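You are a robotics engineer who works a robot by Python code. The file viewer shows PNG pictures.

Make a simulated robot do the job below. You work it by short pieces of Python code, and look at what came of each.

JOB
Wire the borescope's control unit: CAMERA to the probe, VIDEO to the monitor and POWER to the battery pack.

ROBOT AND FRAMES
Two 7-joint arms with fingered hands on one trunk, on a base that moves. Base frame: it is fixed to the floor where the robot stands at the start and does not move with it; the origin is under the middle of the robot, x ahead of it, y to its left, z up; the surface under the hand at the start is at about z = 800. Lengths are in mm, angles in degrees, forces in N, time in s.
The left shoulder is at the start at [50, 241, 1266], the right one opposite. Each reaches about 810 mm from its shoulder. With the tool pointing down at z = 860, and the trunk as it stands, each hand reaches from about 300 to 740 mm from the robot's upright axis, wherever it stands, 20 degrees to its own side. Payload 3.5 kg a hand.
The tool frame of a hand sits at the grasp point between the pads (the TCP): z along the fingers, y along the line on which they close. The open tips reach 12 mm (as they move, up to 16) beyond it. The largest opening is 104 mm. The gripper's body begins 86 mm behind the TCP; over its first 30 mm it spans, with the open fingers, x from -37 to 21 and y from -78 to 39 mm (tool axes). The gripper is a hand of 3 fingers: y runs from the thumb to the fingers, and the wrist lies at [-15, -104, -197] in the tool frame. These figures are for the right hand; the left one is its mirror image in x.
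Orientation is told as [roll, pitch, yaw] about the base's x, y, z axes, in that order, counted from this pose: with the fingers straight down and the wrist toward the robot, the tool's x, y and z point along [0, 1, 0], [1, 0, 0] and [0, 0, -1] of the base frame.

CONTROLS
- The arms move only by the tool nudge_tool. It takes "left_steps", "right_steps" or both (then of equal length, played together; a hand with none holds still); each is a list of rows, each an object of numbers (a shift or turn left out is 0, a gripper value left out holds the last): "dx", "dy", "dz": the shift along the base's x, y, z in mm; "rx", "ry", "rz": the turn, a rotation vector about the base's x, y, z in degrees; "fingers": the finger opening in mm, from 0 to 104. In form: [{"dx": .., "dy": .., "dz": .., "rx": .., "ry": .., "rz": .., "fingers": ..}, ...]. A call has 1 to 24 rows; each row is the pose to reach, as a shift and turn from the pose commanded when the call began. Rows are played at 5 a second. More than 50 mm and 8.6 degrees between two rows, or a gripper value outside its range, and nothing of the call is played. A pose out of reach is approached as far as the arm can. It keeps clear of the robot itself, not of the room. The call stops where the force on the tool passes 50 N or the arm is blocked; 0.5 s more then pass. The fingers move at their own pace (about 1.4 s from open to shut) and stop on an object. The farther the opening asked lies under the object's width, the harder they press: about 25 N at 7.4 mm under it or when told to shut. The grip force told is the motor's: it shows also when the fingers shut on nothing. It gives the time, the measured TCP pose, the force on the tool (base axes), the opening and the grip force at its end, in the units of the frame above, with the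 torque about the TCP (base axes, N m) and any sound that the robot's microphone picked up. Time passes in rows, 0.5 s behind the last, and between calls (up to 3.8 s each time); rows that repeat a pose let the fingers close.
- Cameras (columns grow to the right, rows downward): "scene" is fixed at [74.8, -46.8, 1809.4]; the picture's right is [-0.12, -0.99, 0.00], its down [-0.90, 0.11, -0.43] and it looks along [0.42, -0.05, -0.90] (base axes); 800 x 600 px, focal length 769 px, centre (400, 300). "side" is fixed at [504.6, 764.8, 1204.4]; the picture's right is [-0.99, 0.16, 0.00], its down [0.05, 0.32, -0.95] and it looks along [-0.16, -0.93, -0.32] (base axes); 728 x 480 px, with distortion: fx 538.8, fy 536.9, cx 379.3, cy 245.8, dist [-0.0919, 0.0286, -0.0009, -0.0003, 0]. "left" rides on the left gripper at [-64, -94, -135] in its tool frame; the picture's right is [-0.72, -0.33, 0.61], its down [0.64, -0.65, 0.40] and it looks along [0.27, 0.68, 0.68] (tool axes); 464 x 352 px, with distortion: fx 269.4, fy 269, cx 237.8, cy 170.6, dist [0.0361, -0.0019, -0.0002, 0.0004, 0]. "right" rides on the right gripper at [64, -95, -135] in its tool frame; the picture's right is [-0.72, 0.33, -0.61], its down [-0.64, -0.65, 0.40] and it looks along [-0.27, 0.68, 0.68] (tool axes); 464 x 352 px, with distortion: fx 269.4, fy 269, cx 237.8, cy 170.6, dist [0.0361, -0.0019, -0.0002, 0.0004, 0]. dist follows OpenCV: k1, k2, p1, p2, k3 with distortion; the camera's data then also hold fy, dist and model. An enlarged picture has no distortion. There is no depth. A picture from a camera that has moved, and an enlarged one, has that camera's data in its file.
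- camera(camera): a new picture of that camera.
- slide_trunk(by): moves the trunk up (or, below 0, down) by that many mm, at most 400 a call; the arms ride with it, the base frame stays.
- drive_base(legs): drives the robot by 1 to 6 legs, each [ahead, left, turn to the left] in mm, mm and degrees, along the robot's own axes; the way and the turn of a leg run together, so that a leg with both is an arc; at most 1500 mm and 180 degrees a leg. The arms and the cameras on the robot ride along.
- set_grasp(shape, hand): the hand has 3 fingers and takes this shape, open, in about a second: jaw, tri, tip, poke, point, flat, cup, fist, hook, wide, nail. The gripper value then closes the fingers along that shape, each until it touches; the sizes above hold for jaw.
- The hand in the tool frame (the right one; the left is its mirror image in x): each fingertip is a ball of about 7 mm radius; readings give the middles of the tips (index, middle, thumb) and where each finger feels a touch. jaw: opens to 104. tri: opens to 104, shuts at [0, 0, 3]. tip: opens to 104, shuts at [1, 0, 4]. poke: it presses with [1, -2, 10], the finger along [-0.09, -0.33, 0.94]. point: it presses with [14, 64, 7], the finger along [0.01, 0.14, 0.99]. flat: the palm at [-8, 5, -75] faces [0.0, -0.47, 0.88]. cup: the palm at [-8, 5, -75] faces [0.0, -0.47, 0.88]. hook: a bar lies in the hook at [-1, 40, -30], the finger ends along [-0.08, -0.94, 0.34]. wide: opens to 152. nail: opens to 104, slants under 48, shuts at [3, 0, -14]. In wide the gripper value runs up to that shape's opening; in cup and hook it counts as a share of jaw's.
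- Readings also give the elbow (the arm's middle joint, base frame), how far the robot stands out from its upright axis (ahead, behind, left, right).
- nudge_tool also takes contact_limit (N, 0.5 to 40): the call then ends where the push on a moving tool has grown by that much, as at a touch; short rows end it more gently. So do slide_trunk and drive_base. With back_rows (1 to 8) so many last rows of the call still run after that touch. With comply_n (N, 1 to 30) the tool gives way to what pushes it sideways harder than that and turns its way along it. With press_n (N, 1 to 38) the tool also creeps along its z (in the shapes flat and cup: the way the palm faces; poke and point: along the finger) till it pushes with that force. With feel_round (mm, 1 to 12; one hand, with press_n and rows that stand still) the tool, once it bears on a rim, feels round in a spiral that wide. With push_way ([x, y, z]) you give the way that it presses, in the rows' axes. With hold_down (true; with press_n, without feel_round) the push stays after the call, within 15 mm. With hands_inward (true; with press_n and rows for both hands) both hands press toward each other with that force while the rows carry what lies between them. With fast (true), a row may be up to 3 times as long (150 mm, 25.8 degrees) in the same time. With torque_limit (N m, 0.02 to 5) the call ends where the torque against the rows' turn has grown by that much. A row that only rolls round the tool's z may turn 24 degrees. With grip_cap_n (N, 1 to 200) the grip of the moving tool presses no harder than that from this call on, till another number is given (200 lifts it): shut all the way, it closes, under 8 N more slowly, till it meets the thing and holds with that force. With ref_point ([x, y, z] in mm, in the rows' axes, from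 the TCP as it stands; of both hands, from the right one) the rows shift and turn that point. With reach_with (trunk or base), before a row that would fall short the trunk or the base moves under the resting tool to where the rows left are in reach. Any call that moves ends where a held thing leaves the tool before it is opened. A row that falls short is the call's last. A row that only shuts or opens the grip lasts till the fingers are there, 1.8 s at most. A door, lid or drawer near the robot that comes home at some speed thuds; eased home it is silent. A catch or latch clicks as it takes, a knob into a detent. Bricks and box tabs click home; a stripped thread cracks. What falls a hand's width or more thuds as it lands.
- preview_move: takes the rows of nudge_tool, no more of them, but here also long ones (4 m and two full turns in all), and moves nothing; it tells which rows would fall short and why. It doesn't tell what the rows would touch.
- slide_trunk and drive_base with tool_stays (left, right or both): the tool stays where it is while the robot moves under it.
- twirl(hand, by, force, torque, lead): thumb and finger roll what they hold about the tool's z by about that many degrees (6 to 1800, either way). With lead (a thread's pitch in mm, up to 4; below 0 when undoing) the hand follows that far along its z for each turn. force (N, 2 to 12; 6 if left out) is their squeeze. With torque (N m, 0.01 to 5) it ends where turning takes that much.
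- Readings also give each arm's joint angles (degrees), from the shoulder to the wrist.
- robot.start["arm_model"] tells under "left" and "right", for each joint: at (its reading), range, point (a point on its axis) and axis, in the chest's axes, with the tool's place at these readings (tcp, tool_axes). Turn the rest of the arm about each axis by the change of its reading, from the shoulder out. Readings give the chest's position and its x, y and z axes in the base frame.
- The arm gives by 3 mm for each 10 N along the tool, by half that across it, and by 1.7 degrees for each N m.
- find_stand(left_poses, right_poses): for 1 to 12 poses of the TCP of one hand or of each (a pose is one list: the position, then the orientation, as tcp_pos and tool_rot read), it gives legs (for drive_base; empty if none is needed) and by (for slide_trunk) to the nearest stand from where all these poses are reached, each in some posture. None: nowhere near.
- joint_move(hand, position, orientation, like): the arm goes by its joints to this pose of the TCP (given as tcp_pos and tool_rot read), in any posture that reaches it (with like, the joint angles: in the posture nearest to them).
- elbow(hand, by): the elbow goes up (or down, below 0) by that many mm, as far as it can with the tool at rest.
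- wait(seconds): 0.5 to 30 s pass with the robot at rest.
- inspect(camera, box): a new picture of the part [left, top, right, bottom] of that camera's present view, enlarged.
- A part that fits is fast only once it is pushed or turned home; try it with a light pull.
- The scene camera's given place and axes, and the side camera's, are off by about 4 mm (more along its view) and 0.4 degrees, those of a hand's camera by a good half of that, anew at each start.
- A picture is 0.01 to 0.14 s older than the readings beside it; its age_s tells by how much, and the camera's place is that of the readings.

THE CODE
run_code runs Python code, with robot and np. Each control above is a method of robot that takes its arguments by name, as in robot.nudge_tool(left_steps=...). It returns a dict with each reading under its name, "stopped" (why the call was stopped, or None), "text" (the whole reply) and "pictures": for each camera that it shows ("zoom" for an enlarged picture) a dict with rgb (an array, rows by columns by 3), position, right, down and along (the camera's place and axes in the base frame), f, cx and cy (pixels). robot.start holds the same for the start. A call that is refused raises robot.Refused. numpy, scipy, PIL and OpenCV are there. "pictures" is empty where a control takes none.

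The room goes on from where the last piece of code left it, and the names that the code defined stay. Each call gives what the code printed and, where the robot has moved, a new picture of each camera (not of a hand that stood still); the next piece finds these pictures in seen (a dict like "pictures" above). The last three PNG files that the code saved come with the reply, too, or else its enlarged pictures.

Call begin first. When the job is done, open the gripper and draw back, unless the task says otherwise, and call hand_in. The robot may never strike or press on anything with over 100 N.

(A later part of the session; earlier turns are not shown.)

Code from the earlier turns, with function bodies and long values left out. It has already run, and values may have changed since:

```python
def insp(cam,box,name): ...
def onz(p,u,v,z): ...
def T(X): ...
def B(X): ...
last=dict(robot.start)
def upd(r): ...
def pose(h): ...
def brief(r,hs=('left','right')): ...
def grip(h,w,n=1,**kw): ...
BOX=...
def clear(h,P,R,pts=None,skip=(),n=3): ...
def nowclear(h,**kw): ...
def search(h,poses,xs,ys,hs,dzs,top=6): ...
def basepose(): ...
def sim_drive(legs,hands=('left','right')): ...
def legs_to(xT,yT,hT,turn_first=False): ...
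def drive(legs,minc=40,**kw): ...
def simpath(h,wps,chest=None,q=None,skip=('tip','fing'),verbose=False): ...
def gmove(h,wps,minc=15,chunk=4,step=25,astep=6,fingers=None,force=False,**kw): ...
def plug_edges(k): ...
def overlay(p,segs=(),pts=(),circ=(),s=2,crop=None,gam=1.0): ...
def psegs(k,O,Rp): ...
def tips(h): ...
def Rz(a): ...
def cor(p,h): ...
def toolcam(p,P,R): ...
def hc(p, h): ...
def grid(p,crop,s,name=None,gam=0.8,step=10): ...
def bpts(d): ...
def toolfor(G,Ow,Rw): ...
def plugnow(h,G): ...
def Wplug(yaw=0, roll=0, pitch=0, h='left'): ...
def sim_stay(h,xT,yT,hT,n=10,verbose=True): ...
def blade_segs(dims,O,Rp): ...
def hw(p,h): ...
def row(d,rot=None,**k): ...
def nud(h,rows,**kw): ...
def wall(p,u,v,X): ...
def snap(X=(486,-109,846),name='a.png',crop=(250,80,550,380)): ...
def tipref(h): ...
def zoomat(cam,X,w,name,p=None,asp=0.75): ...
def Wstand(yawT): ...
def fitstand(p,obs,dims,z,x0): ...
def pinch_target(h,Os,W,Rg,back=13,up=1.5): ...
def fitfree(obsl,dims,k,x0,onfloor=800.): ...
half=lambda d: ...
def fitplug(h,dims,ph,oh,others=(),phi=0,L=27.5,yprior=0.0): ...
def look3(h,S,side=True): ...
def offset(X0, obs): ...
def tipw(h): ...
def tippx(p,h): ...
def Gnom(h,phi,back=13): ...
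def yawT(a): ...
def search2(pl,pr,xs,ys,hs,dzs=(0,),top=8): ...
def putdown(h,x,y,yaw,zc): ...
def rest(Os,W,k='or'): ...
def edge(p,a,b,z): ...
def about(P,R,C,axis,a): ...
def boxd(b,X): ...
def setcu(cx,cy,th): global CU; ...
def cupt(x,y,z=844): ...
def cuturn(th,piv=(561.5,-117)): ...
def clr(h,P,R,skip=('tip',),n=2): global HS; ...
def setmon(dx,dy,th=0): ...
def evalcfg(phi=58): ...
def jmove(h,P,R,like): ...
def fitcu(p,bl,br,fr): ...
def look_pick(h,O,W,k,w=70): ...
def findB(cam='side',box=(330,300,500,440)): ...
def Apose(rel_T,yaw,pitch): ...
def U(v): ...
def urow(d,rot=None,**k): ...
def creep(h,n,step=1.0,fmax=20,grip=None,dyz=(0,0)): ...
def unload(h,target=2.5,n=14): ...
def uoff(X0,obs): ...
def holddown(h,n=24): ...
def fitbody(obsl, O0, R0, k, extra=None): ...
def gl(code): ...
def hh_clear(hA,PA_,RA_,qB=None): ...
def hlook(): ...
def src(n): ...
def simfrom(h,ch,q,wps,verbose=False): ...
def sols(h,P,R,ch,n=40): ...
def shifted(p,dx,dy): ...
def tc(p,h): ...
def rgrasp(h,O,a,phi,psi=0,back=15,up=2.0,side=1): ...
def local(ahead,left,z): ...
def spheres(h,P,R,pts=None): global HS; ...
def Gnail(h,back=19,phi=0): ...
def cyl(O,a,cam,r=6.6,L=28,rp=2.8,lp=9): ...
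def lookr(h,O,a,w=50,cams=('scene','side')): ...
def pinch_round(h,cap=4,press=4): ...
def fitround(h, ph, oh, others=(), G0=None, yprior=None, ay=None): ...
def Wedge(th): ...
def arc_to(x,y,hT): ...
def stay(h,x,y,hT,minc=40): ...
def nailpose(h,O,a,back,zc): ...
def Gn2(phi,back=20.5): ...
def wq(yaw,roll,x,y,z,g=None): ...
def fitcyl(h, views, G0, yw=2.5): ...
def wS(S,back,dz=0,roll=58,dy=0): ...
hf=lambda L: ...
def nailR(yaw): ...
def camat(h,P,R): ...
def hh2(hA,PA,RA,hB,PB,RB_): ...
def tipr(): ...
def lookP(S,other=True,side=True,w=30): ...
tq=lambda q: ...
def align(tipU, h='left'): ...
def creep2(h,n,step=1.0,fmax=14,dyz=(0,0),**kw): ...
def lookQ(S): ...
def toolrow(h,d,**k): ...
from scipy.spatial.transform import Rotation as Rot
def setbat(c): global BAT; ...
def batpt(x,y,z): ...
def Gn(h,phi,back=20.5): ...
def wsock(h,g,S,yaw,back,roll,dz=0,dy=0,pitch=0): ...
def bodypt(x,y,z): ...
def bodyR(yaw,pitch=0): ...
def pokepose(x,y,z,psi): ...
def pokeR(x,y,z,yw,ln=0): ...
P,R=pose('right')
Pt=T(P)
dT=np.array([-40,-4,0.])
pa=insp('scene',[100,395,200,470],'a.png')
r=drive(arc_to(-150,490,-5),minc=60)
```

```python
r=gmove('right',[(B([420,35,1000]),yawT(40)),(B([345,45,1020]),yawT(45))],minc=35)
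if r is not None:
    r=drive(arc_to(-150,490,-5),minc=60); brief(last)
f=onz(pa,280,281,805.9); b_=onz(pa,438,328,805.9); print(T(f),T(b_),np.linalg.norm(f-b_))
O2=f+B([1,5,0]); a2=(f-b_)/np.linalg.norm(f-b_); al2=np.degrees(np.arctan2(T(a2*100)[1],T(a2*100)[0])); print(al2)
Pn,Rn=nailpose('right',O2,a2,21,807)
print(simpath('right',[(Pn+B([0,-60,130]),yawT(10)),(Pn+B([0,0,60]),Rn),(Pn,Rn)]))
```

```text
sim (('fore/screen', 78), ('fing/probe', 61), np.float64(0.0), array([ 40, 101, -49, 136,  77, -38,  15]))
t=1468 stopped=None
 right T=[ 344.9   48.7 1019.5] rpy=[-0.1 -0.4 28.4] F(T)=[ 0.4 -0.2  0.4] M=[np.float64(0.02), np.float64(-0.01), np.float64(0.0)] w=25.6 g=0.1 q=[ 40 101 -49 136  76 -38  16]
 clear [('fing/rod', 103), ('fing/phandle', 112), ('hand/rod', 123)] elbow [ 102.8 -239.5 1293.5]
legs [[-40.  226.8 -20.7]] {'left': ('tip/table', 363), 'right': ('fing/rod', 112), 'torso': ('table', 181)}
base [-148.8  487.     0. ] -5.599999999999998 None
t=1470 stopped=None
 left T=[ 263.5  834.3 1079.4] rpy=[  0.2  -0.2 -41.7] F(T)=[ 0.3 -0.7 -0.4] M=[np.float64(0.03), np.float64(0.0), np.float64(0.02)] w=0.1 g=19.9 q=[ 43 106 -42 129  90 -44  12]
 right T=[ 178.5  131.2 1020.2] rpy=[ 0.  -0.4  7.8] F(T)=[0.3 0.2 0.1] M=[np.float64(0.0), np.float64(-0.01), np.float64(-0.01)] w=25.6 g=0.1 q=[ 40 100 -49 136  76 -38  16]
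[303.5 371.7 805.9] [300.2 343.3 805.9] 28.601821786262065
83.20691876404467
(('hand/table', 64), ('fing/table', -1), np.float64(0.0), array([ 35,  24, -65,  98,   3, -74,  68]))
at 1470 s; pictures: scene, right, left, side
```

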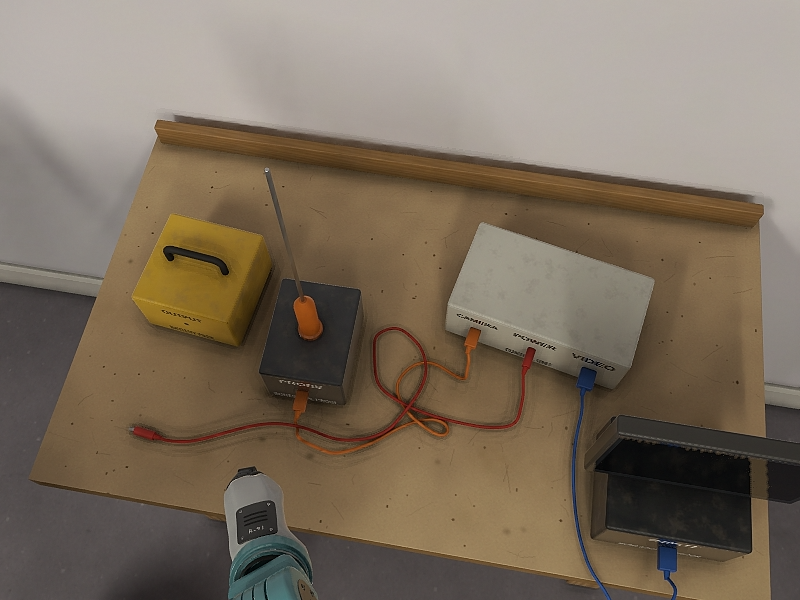

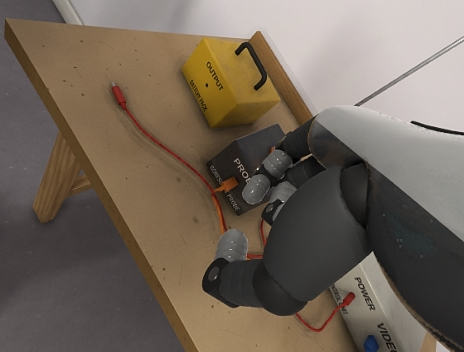

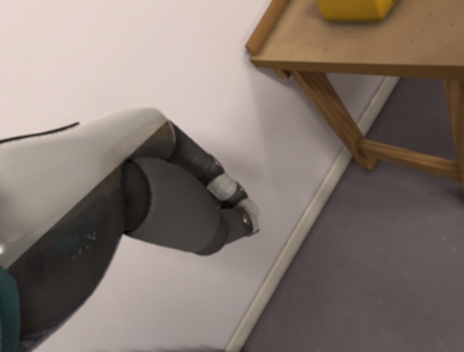

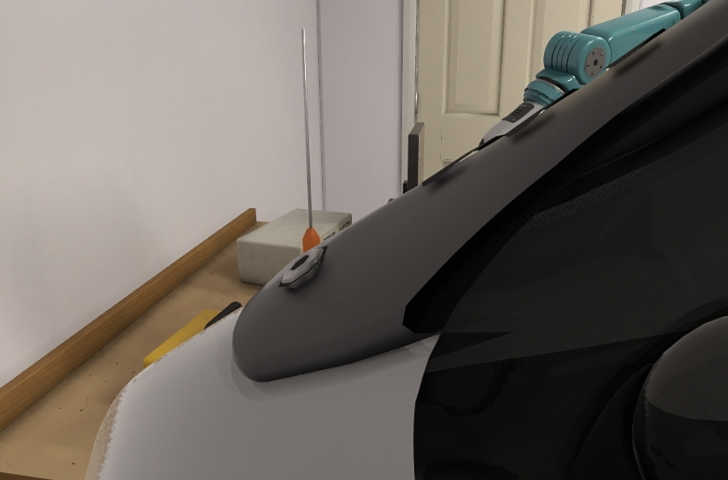

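```python
sc=T(np.array([504.6,764.8,1204.4])); print(sc)
BOX['scam']=(sc[0]-25,sc[0]+25,sc[1]-20,sc[1]+60,sc[2]-25,sc[2]+25)
print(nowclear('left'))
P,R=pose('left'); wp=[(P+B([0,-50,-30]),R),(B([270,640,1000]),yawT(-40))]
print(simpath('left',wp,verbose=True))
r=nud('left',[row([0,-10*k,-6*k]) for k in range(1,7)],contact_limit=3); print(nowclear('left'))
r=gmove('left',[wp[1]],minc=10)
r=gmove('right',[(Pn+B([0,-60,130]),yawT(10)),(Pn+B([0,0,60]),Rn),(Pn+B([0,0,30]),Rn)],minc=35)
pa_,pb,pc=lookr('right',O2,a2,cams=('side',),w=100)
```

```text
[ 265.1  877.1 1204.4]
[('hand/scam', -22), ('flange/scam', -10), ('fing/scam', 13)]
[ 263.5  817.6 1069.4] [ 42 103 -41 132  85 -44  18] 0 ('hand/scam', -21) ('fing/scam', 29) [ -60.4 1021.2 1310.7]
[ 263.5  800.9 1059.4] [ 41 100 -40 134  79 -46  24] 0 ('hand/scam', -14) ('fing/scam', 48) [ -48.8 1022.7 1297.1]
[ 263.5  784.3 1049.4] [ 40  96 -40 135  73 -49  29] 0 ('hand/scam', 0) ('fing/scam', 67) [ -36.3 1023.2 1280.4]
[ 264.5  763.7 1042.3] [ 39  91 -39 136  70 -53  30] 0 ('flange/scam', 13) ('fing/scam', 86) [ -20.3 1021.8 1257.5]
[ 265.4  743.  1035.3] [ 40  85 -38 137  67 -57  30] 0 ('wrist/scam', 19) ('fing/scam', 106) [  -3.8 1017.5 1233.3]
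[ 266.3  722.4 1028.2] [ 40  79 -39 137  64 -61  30] 0 ('wrist/scam', 29) ('fing/scam', 126) [  12.7 1010.2 1209.5]
[ 267.2  701.8 1021.2] [ 41  74 -40 137  61 -65  30] 0 ('wrist/scam', 42) ('fing/scam', 147) [  28.9 1000.3 1187.6]
[ 268.2  681.2 1014.1] [ 42  69 -42 136  59 -68  30] 0 ('fore/scam', 48) ('fing/scam', 167) [  44.4  988.4 1168.1]
[ 269.1  660.6 1007.1] [ 43  64 -43 135  56 -70  29] 0 ('fore/scam', 51) ('fing/scam', 188) [  58.9  975.  1151. ]
[ 270.  640. 1000.] [ 44  59 -46 134  54 -72  29] 0 ('fore/scam', 52) ('fing/scam', 209) [  72.4  960.5 1136.1]
(('hand/scam', -21), ('fing/scam', 29), np.float64(0.0), array([ 44,  59, -46, 134,  54, -72,  29]))
t=1473 stopped=None
 left T=[ 263.6  773.2 1043.5] rpy=[  0.2  -0.1 -41.7] F(T)=[-0.3  0.2 -0.8] M=[np.float64(0.05), np.float64(-0.01), np.float64(0.02)] w=0.1 g=20.2 q=[ 40  93 -39 136  70 -52  32]
[('flange/scam', 7), ('hand/scam', 8), ('wrist/scam', 11)]
sim (('wrist/scam', 18), ('fing/scam', 100), np.float64(0.0), array([ 45,  59, -46, 134,  54, -72,  29]))
t=1475 stopped=None
 left T=[ 269.8  640.  1000.2] rpy=[  0.1   0.1 -56.9] F(T)=[0.1 0.  0.9] M=[np.float64(-0.03), np.float64(0.01), np.float64(0.0)] w=0.1 g=19.8 q=[ 45  59 -46 134  54 -72  28]
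 clear [('fore/scam', 51), ('wrist/scam', 86), ('elbow/scam', 105)] elbow [  73.8  959.4 1135.5]
sim (('hand/table', 94), ('fing/table', 29), np.float64(0.4), array([ 36,  26, -64, 103,   6, -78,  66]))
t=1480 stopped=None
 right T=[303.1 352.5 822.4] rpy=[  0.    0.2 -23.3] F(T)=[ 0.5  1.1 -0.6] M=[np.float64(0.01), np.float64(0.0), np.float64(-0.04)] w=25.6 g=0.2 q=[ 36  25 -63 103   6 -78  66]
 clear [('fing/table', 29), ('tip/table', 30), ('hand/table', 94)] elbow [  32.6  126.3 1020.6]
at 1480 s; pictures: scene, right, left, side, b.png, c.png
```

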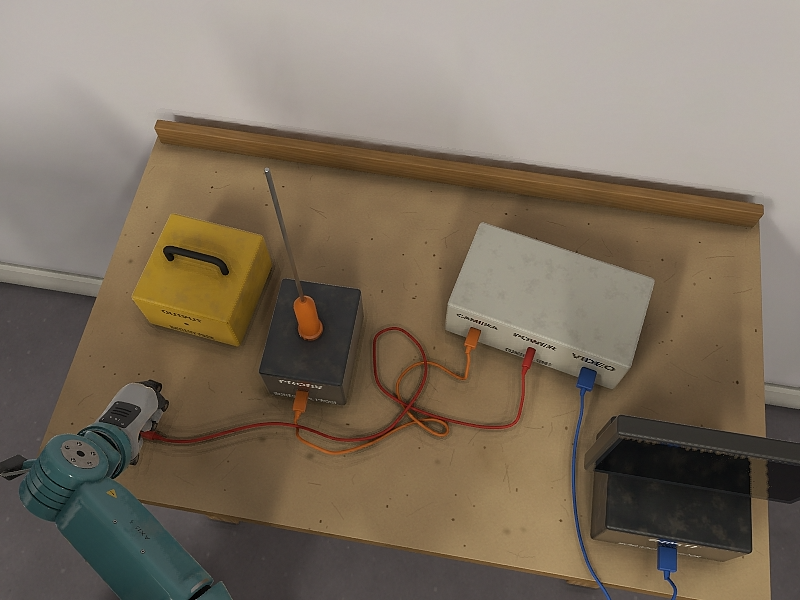

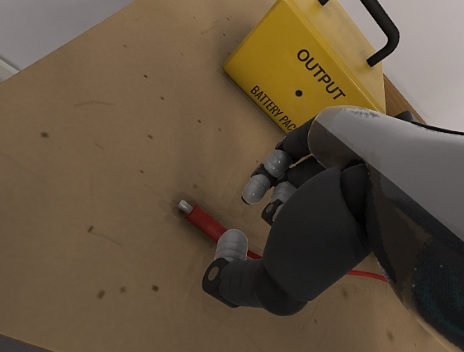

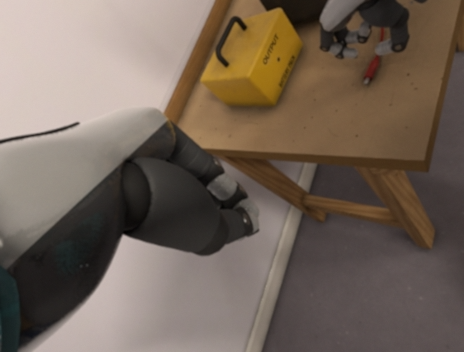

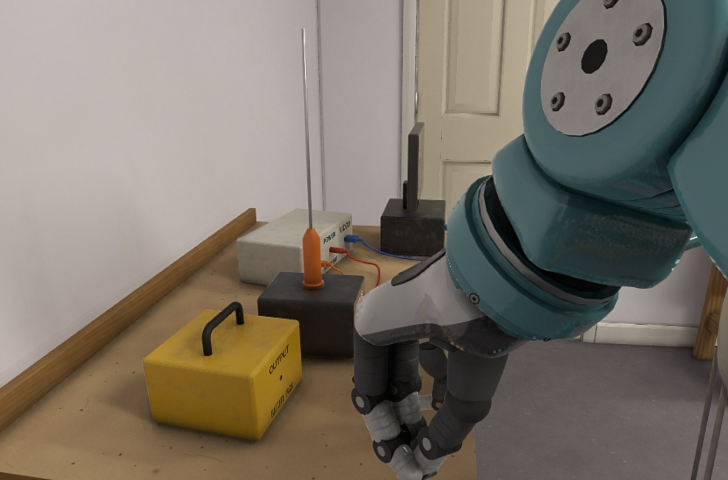

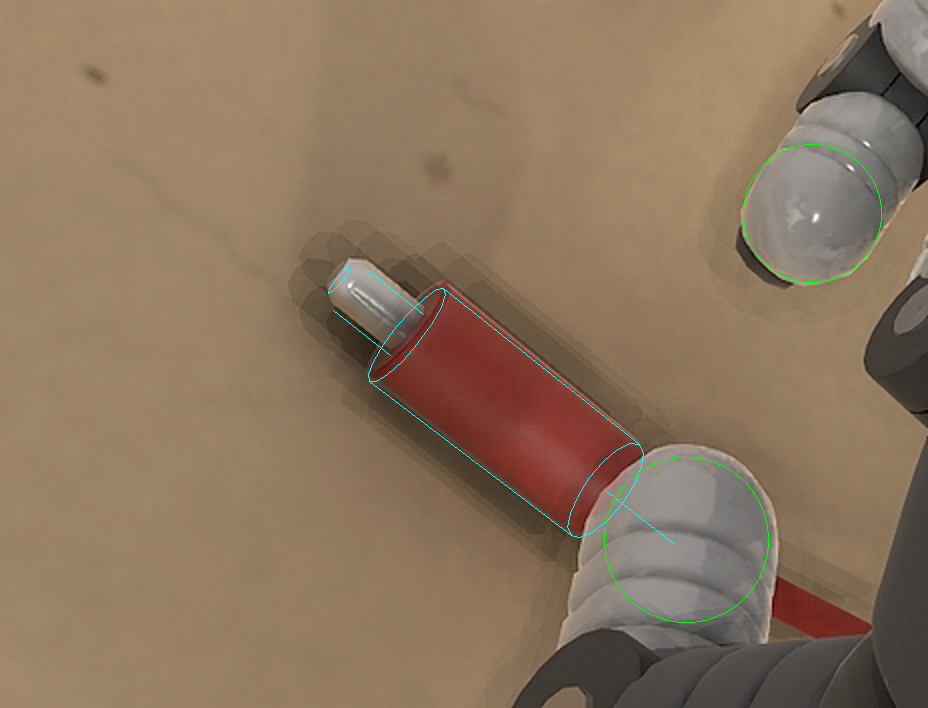

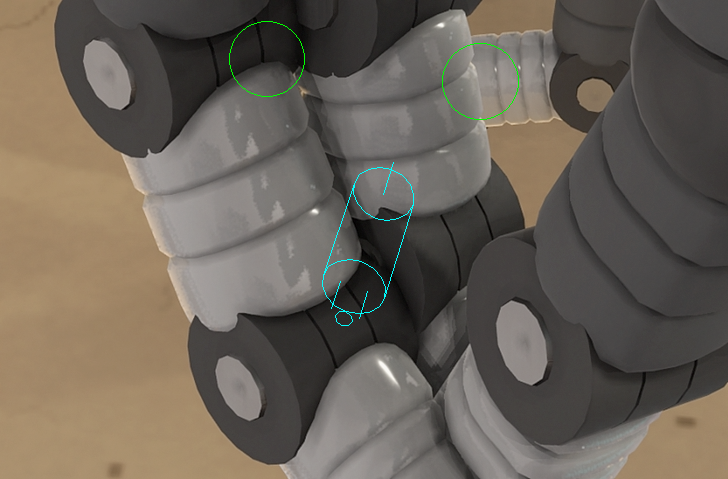

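```python
print([T(c) for c,_ in tips('right')])
r=gmove('right',[(Pn+B([0.5,1,14]),Rn)],minc=30,step=8)
print([T(c) for c,_ in tips('right')])
r=nud('right',[row([0,0,-1.0*i]) for i in range(1,21)],contact_limit=2)
print([T(c) for c,_ in tips('right')])
if r['stopped']:
    r=nud('right',[row([0,0,0])]*4+[row([0,0,0],fingers=0)]*8,press_n=3,grip_cap_n=5)
    print(last['right_fingertips'],[T(c) for c,_ in tips('right')])
    r=nud('right',[row([0,0,d],fingers=0) for d in (4,9,14,14,14)])
    print(last['right_fingertips'])
G=Gn('right',0,20.5)
O,Rp=plugnow('right',G)
pa_,pb,pc=lookr('right',O,Rp[:,0],cams=(),w=80)
pl=zoomat('left',O-12*Rp[:,0],110,'a.png'); ql=hw(pl,'left'); overlay(ql,cyl(O,Rp[:,0],ql),circ=tips('right'),gam=0.8).save('a.png')
```

```text
[array([323.3, 352.6, 836.4]), array([298.3, 343.8, 868.7]), array([283.2, 357.9, 838.6])]
sim (('hand/table', 78), ('fing/table', 13), np.float64(0.0), array([ 35,  25, -64, 100,   4, -76,  67]))
t=1482 stopped=None
 right T=[301.3 355.6 805.7] rpy=[  0.1   0.3 -23.3] F(T)=[-0.3 -0.4  0. ] M=[np.float64(0.02), np.float64(-0.02), np.float64(-0.01)] w=25.6 g=0.1 q=[ 36  25 -65 100   5 -76  67]
 clear [('fing/table', 12), ('tip/table', 13), ('hand/table', 77)] elbow [  29.   129.3 1018.8]
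[array([321.5, 355.7, 819.7]), array([296.6, 346.8, 852. ]), array([281.3, 360.9, 821.9])]
t=1485 stopped=stopped in row 17 (right hand): the force on the tool changed by as much as was asked; the commanded pose now lies on the row's line, as far along as the tool got
 right T=[301.6 354.  793.2] rpy=[  0.1   0.2 -23.3] F(T)=[ 0.4 -0.8  2.1] M=[np.float64(0.02), np.float64(-0.05), np.float64(0.0)] w=24.9 g=0.1 q=[ 35  24 -65  98   4 -74  68]
   right_touch [[6.4, 15.1, -7.2], None, None]
[array([321. , 353.8, 807.5]), array([296.8, 345.2, 839.5]), array([281.7, 359.4, 809.4])]
t=1489 stopped=None
 right T=[301.1 354.  792.8] rpy=[  0.1   0.2 -23.3] F(T)=[ 1.4 -0.9  3. ] M=[np.float64(0.04), np.float64(-0.03), np.float64(0.0)] w=7.9 g=4.8 q=[ 35  24 -65  98   4 -74  68]
   right_mean force [ 0.4 -0.3  2.6]
   right_touch [[3.9, 7.6, -10.6], None, [2.6, -7.1, -12.9]]
[[3.2, 8.6, -14.0], [-9.7, -3.2, -57.3], [2.2, -13.0, -14.7]] [array([310.1, 356.1, 806.8]), array([297. , 344.6, 850.1]), array([288.5, 357.7, 807.5])]
t=1490 stopped=None
 right T=[301.2 354.7 806. ] rpy=[  0.1   0.3 -23.3] F(T)=[ 0.7  0.6 -0.8] M=[np.float64(-0.02), np.float64(0.02), np.float64(-0.02)] w=7.4 g=4.6 q=[ 36  25 -64 100   4 -76  67]
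   right_mean force [-0.  -0.1 -0.1]
   right_touch [[3.2, 5.1, -12.5], None, [3.3, -7.8, -14.1]]
[[3.4, 11.1, -14.0], [-9.7, -3.2, -57.3], [2.2, -13.0, -14.7]]
at 1490 s; pictures: scene, right, side, b.png, a.png
```

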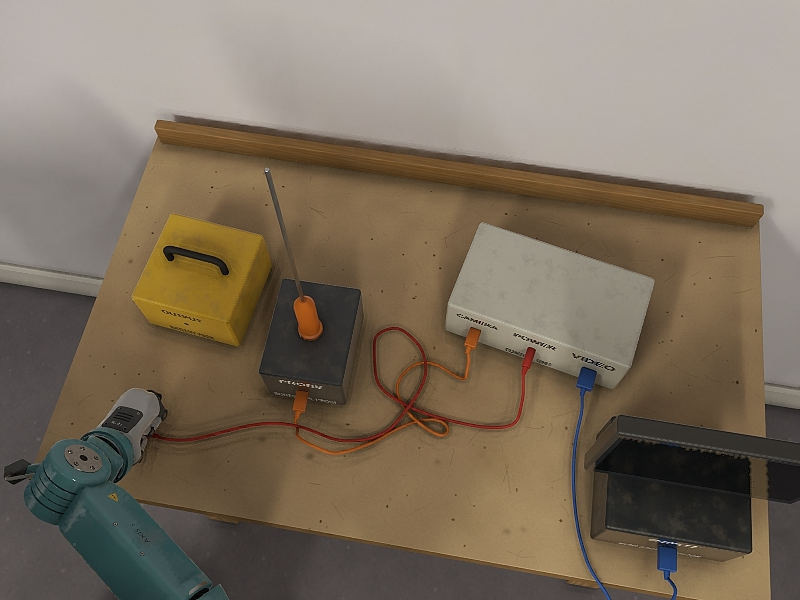

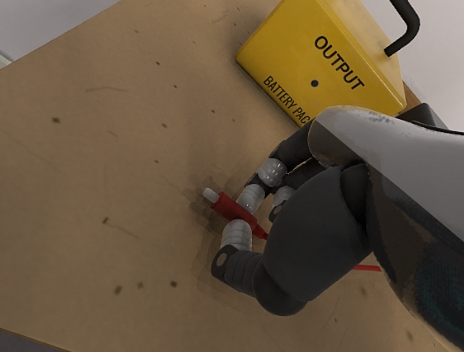

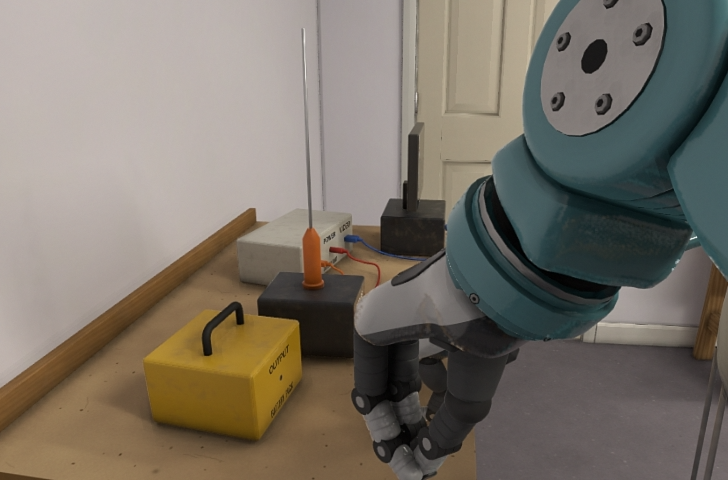

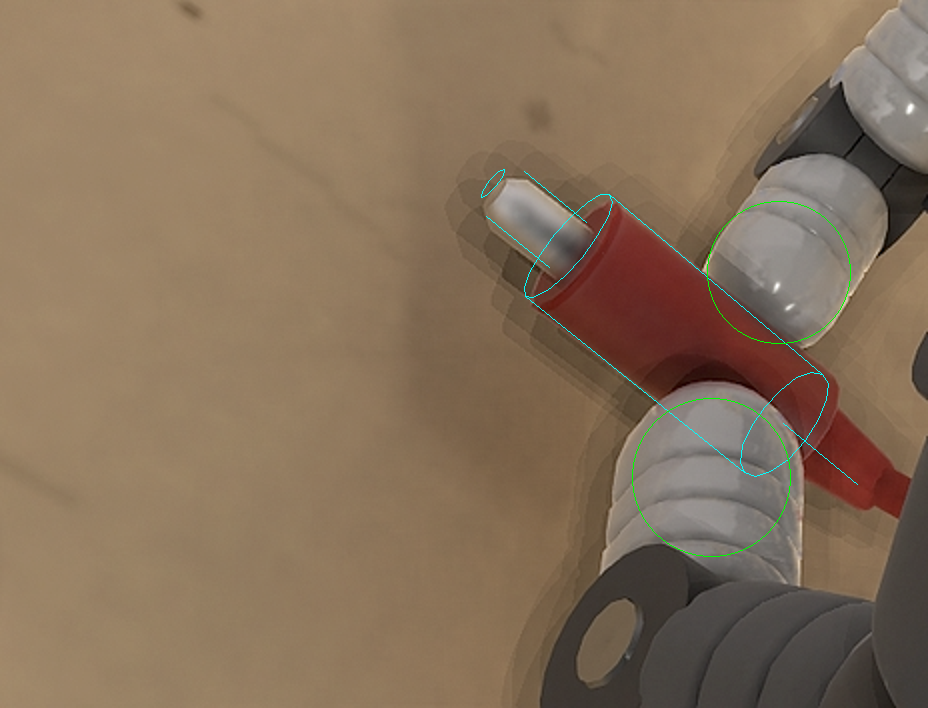

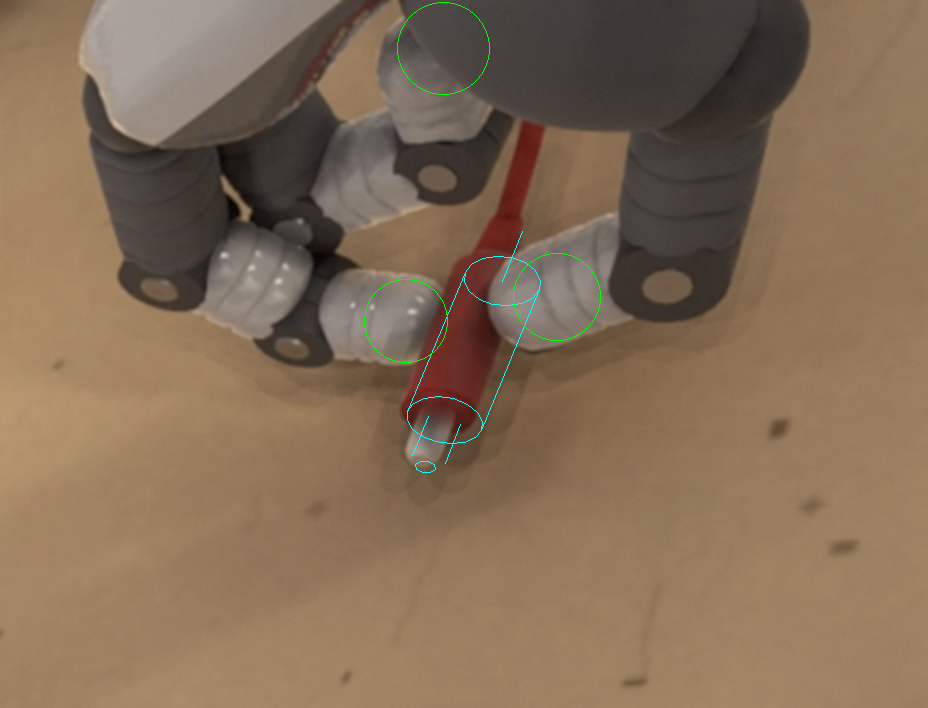

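```python
P,R=pose('right')
r=gmove('right',[(P+B([2,45,0]),R)],minc=30,step=6,fingers=0,chunk=8,contact_limit=2)
r=upd(robot.wait(seconds=0.6)); print(T(r['right_mean force']),r.get('right_touch'))
P,R=pose('right'); c=np.array([3.0,-1.3,-14.0]); C=P+R@c
def leanR(th): return R@Rot.from_euler('y',th,degrees=True).as_matrix()
print(T(leanR(45)[:,2]*100), T(R[:,0]*100))
C2=C.copy(); C2[2]=811
print(simpath('right',[(C2-leanR(t)@c,leanR(t)) for t in (15,30,45)],verbose=False), clear('right',C2-leanR(45)@c,leanR(45),n=4))
```

```text
sim (('hand/table', 78), ('fing/table', 12), np.float64(0.0), array([ 36,  18, -66,  96,   2, -79,  68]))
t=1492 stopped=None
 right T=[302.5 400.3 806.1] rpy=[  0.2  -0.2 -23.3] F(T)=[ 0.4 -0.3  1. ] M=[np.float64(0.02), np.float64(-0.01), np.float64(0.0)] w=7.4 g=5.3 q=[ 36  17 -66  96   1 -78  68]
 clear [('fing/table', 12), ('tip/table', 13), ('hand/table', 77)] elbow [  35.6  166.1 1009.1]
[-0.2 -0.3 -0.4] [[3.6, 4.1, -13.3], None, [2.3, -7.0, -14.0]]
[  8.5  70.4 -70.5] [11.7 99.3  0.3]
(('hand/table', 39), ('fing/table', 2), np.float64(0.0), array([ 25,  31, -57,  92,  20, -23,  76])) [('fing/table', 2), ('tip/table', 5), ('hand/table', 39), ('flange/table', 52)]
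at 1493 s; pictures: scene, right, side
```

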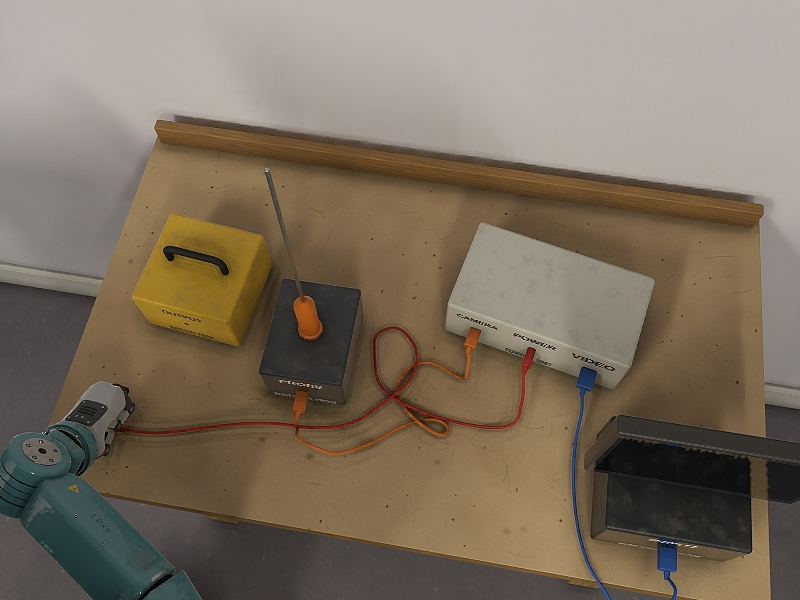

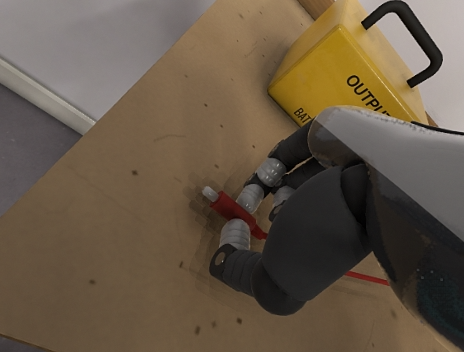

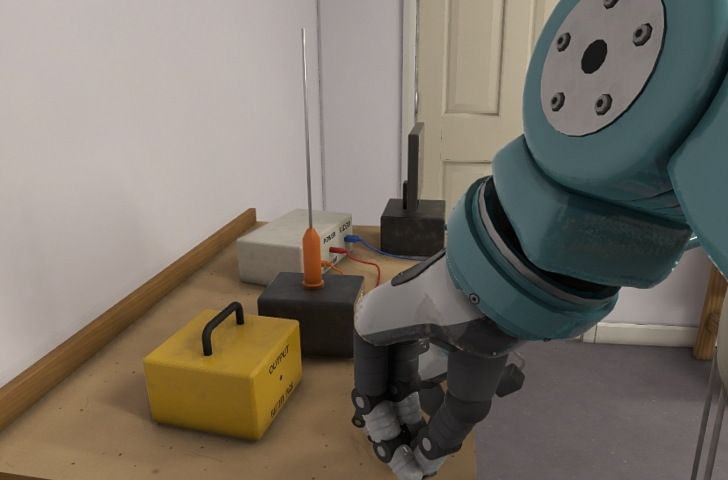

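```python
r=grip('right',0,2,grip_cap_n=4.2)
C1=C.copy(); C1[2]=823
r=gmove('right',[(C1-leanR(t)@c,leanR(t)) for t in (14,28,42)],minc=25,astep=4,fingers=0,chunk=6)
r=nud('right',[row([0,0,-0.8*i],fingers=0) for i in range(1,17)],contact_limit=2.5)
Pq,Rq=pose('right'); print('pinch',T(Pq+Rq@c),last['right_fingertips'])
G=Gn('right',18,19); O,Rp=plugnow('right',G)
pa_,pb,pc=lookr('right',O,Rp[:,0],cams=(),w=80)
pl=zoomat('left',O-12*Rp[:,0],110,'a.png'); ql=hw(pl,'left'); overlay(ql,cyl(O,Rp[:,0],ql),circ=tips('right'),gam=0.8).save('a.png')
```

```text
sim (('hand/table', 56), ('fing/table', 14), np.float64(0.0), array([ 25,  31, -55,  96,  19, -30,  75]))
t=1497 stopped=None
 right T=[304.9 409.9 810.6] rpy=[ 42.1  -0.2 -23.2] F(T)=[ 0.3 -0.4 -0.7] M=[np.float64(-0.02), np.float64(-0.01), np.float64(-0.01)] w=6.6 g=4.0 q=[ 25  31 -55  96  19 -30  74]
 clear [('fing/table', 15), ('tip/table', 18), ('hand/table', 58)] elbow [ -24.2  103.7 1004.5]
t=1500 stopped=None
 right T=[304.9 407.7 798.8] rpy=[ 41.9  -0.1 -23.3] F(T)=[ 0.3  0.2 -0.4] M=[np.float64(0.0), np.float64(0.0), np.float64(-0.01)] w=6.6 g=3.8 q=[ 24  30 -55  93  19 -28  74]
   right_touch [[3.5, 2.5, -11.5], None, [3.0, -7.9, -13.4]]
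pinch [302.8 400.8 811.2] [[4.5, 9.6, -14.2], [-9.3, -2.3, -56.0], [2.7, -13.1, -15.5]]
at 1500 s; pictures: scene, right, side, b.png, a.png
```

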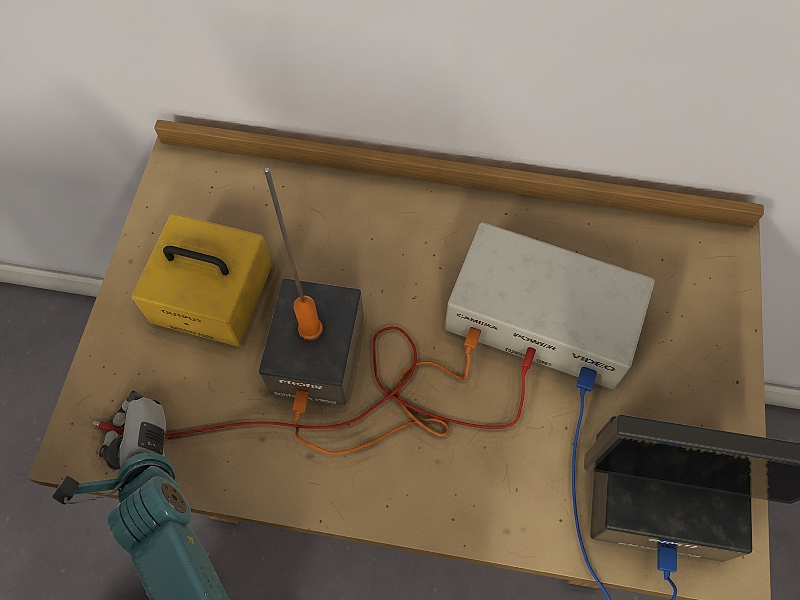

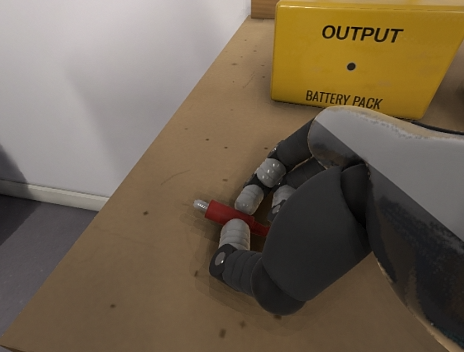

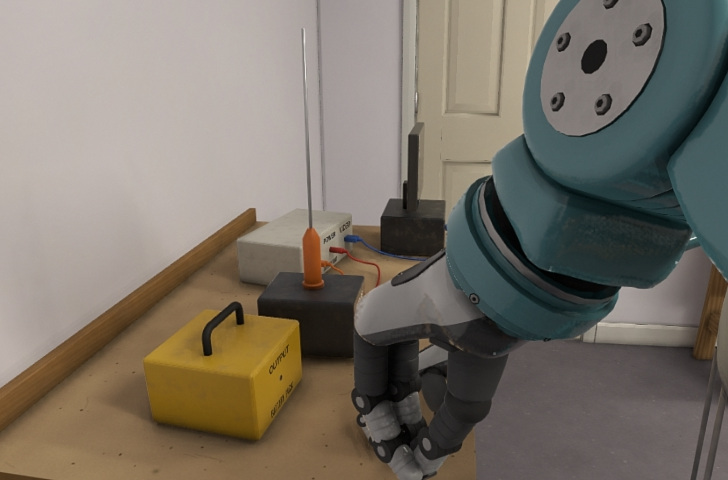

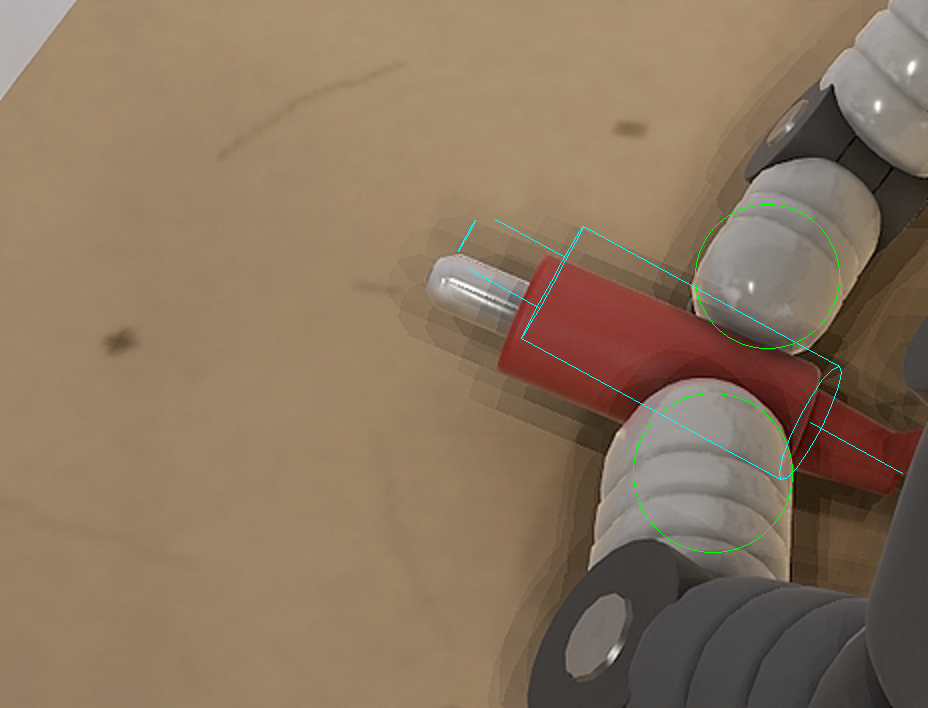

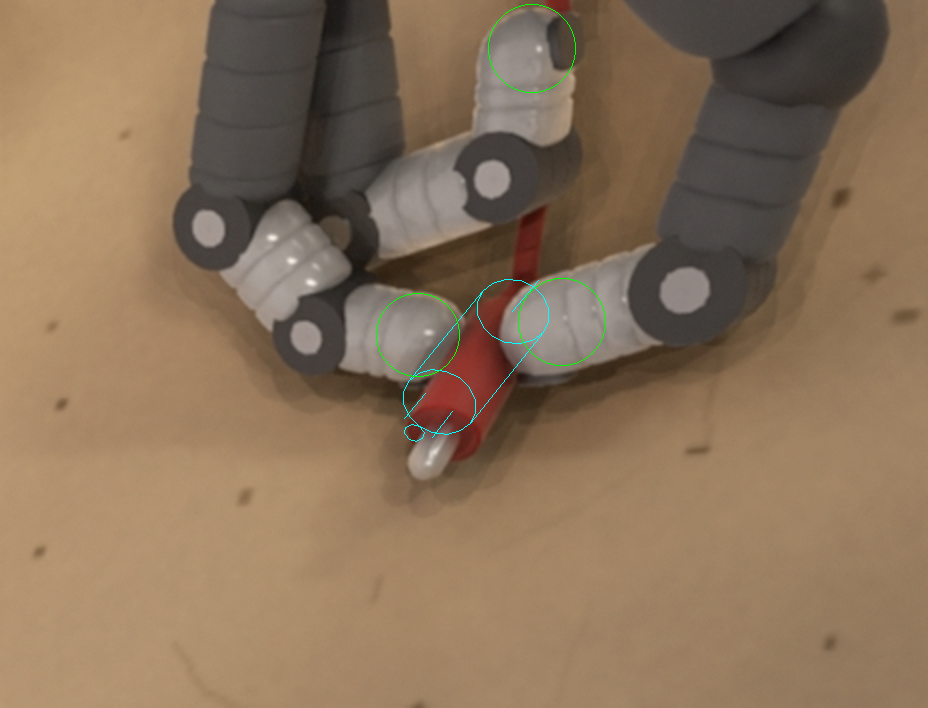

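```python
r=grip('right',0,3,grip_cap_n=6)
r=nud('right',[row([0,0,d],fingers=0) for d in (3,8,14,20,20,20)])
print(last['right_fingertips'])
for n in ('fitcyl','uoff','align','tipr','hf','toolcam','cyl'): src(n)
G=Gn('right',25,20); O,Rp=plugnow('right',G)
pb=insp('right',[180,175,290,258],'b.png'); q1=hw(pb,'right'); grid(pb,(0,0,464,354),2,'b.png',gam=0.8)
pl=zoomat('left',O-8*Rp[:,0],70,'a.png'); q2=hw(pl,'left'); grid(pl,(0,0,464,354),2,'a.png',gam=0.8)
```

```text
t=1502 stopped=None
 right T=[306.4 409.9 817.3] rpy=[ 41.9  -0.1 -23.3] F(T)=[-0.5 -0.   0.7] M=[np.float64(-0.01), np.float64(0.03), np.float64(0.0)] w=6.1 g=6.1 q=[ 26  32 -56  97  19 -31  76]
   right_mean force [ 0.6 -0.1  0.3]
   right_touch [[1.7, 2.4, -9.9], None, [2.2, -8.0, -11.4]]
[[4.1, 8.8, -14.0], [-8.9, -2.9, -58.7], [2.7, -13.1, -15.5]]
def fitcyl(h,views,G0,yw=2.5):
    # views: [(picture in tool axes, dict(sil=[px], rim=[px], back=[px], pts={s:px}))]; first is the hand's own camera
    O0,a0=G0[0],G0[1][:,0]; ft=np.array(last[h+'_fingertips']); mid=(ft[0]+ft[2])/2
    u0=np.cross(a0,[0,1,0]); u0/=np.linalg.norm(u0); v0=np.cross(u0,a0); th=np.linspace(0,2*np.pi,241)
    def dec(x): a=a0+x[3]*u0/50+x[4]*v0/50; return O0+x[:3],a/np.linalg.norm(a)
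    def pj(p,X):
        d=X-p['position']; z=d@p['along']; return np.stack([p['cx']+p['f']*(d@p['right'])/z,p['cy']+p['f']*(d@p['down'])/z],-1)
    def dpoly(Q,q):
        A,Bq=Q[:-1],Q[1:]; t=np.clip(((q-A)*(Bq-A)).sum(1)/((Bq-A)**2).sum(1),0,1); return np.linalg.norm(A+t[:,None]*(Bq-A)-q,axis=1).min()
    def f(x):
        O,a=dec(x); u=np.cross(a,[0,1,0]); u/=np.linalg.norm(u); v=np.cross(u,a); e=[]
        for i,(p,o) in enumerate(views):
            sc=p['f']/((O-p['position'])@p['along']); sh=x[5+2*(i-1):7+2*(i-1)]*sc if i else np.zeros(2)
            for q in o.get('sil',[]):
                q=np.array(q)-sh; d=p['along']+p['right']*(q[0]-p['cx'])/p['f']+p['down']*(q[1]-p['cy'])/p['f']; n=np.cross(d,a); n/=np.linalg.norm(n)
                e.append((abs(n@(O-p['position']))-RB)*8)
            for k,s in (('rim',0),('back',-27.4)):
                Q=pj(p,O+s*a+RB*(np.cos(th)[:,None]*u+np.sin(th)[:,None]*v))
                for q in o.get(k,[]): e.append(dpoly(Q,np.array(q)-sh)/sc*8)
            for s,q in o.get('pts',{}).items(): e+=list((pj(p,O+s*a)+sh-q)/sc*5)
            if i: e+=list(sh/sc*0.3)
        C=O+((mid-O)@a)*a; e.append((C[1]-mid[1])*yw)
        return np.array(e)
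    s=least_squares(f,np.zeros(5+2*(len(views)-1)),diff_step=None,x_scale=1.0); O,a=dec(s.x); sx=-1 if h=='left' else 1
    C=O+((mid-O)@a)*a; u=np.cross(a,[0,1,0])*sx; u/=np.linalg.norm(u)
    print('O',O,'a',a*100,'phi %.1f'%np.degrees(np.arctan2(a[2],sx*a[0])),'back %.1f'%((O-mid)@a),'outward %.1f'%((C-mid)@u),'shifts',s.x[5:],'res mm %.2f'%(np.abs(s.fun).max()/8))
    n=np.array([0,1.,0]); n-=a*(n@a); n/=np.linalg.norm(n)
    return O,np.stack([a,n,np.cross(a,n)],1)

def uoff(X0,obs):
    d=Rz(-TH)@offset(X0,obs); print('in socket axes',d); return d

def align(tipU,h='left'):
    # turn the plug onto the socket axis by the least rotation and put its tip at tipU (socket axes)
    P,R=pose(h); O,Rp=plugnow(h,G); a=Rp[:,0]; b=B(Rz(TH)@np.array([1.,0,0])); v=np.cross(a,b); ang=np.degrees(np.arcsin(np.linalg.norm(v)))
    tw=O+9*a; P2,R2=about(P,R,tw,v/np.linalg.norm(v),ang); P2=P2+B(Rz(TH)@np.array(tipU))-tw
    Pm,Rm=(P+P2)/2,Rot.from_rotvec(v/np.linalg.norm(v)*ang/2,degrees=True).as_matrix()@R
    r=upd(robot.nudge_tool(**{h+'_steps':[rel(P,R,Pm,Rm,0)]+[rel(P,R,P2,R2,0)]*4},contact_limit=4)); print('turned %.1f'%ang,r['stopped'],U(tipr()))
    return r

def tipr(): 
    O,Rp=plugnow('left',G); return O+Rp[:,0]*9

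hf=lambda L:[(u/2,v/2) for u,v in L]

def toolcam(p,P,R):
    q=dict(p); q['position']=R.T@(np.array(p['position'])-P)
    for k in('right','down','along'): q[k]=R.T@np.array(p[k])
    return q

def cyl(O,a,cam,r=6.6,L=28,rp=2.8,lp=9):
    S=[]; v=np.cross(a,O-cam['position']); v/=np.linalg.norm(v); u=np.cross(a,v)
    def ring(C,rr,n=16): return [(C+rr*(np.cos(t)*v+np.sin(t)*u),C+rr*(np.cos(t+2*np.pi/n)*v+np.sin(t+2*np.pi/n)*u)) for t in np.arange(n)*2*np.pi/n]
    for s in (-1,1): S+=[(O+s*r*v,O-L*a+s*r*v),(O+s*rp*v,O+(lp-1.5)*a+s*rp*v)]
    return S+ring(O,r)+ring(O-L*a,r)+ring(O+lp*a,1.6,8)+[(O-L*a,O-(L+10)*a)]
at 1502 s; pictures: scene, right, side, b.png, a.png
```

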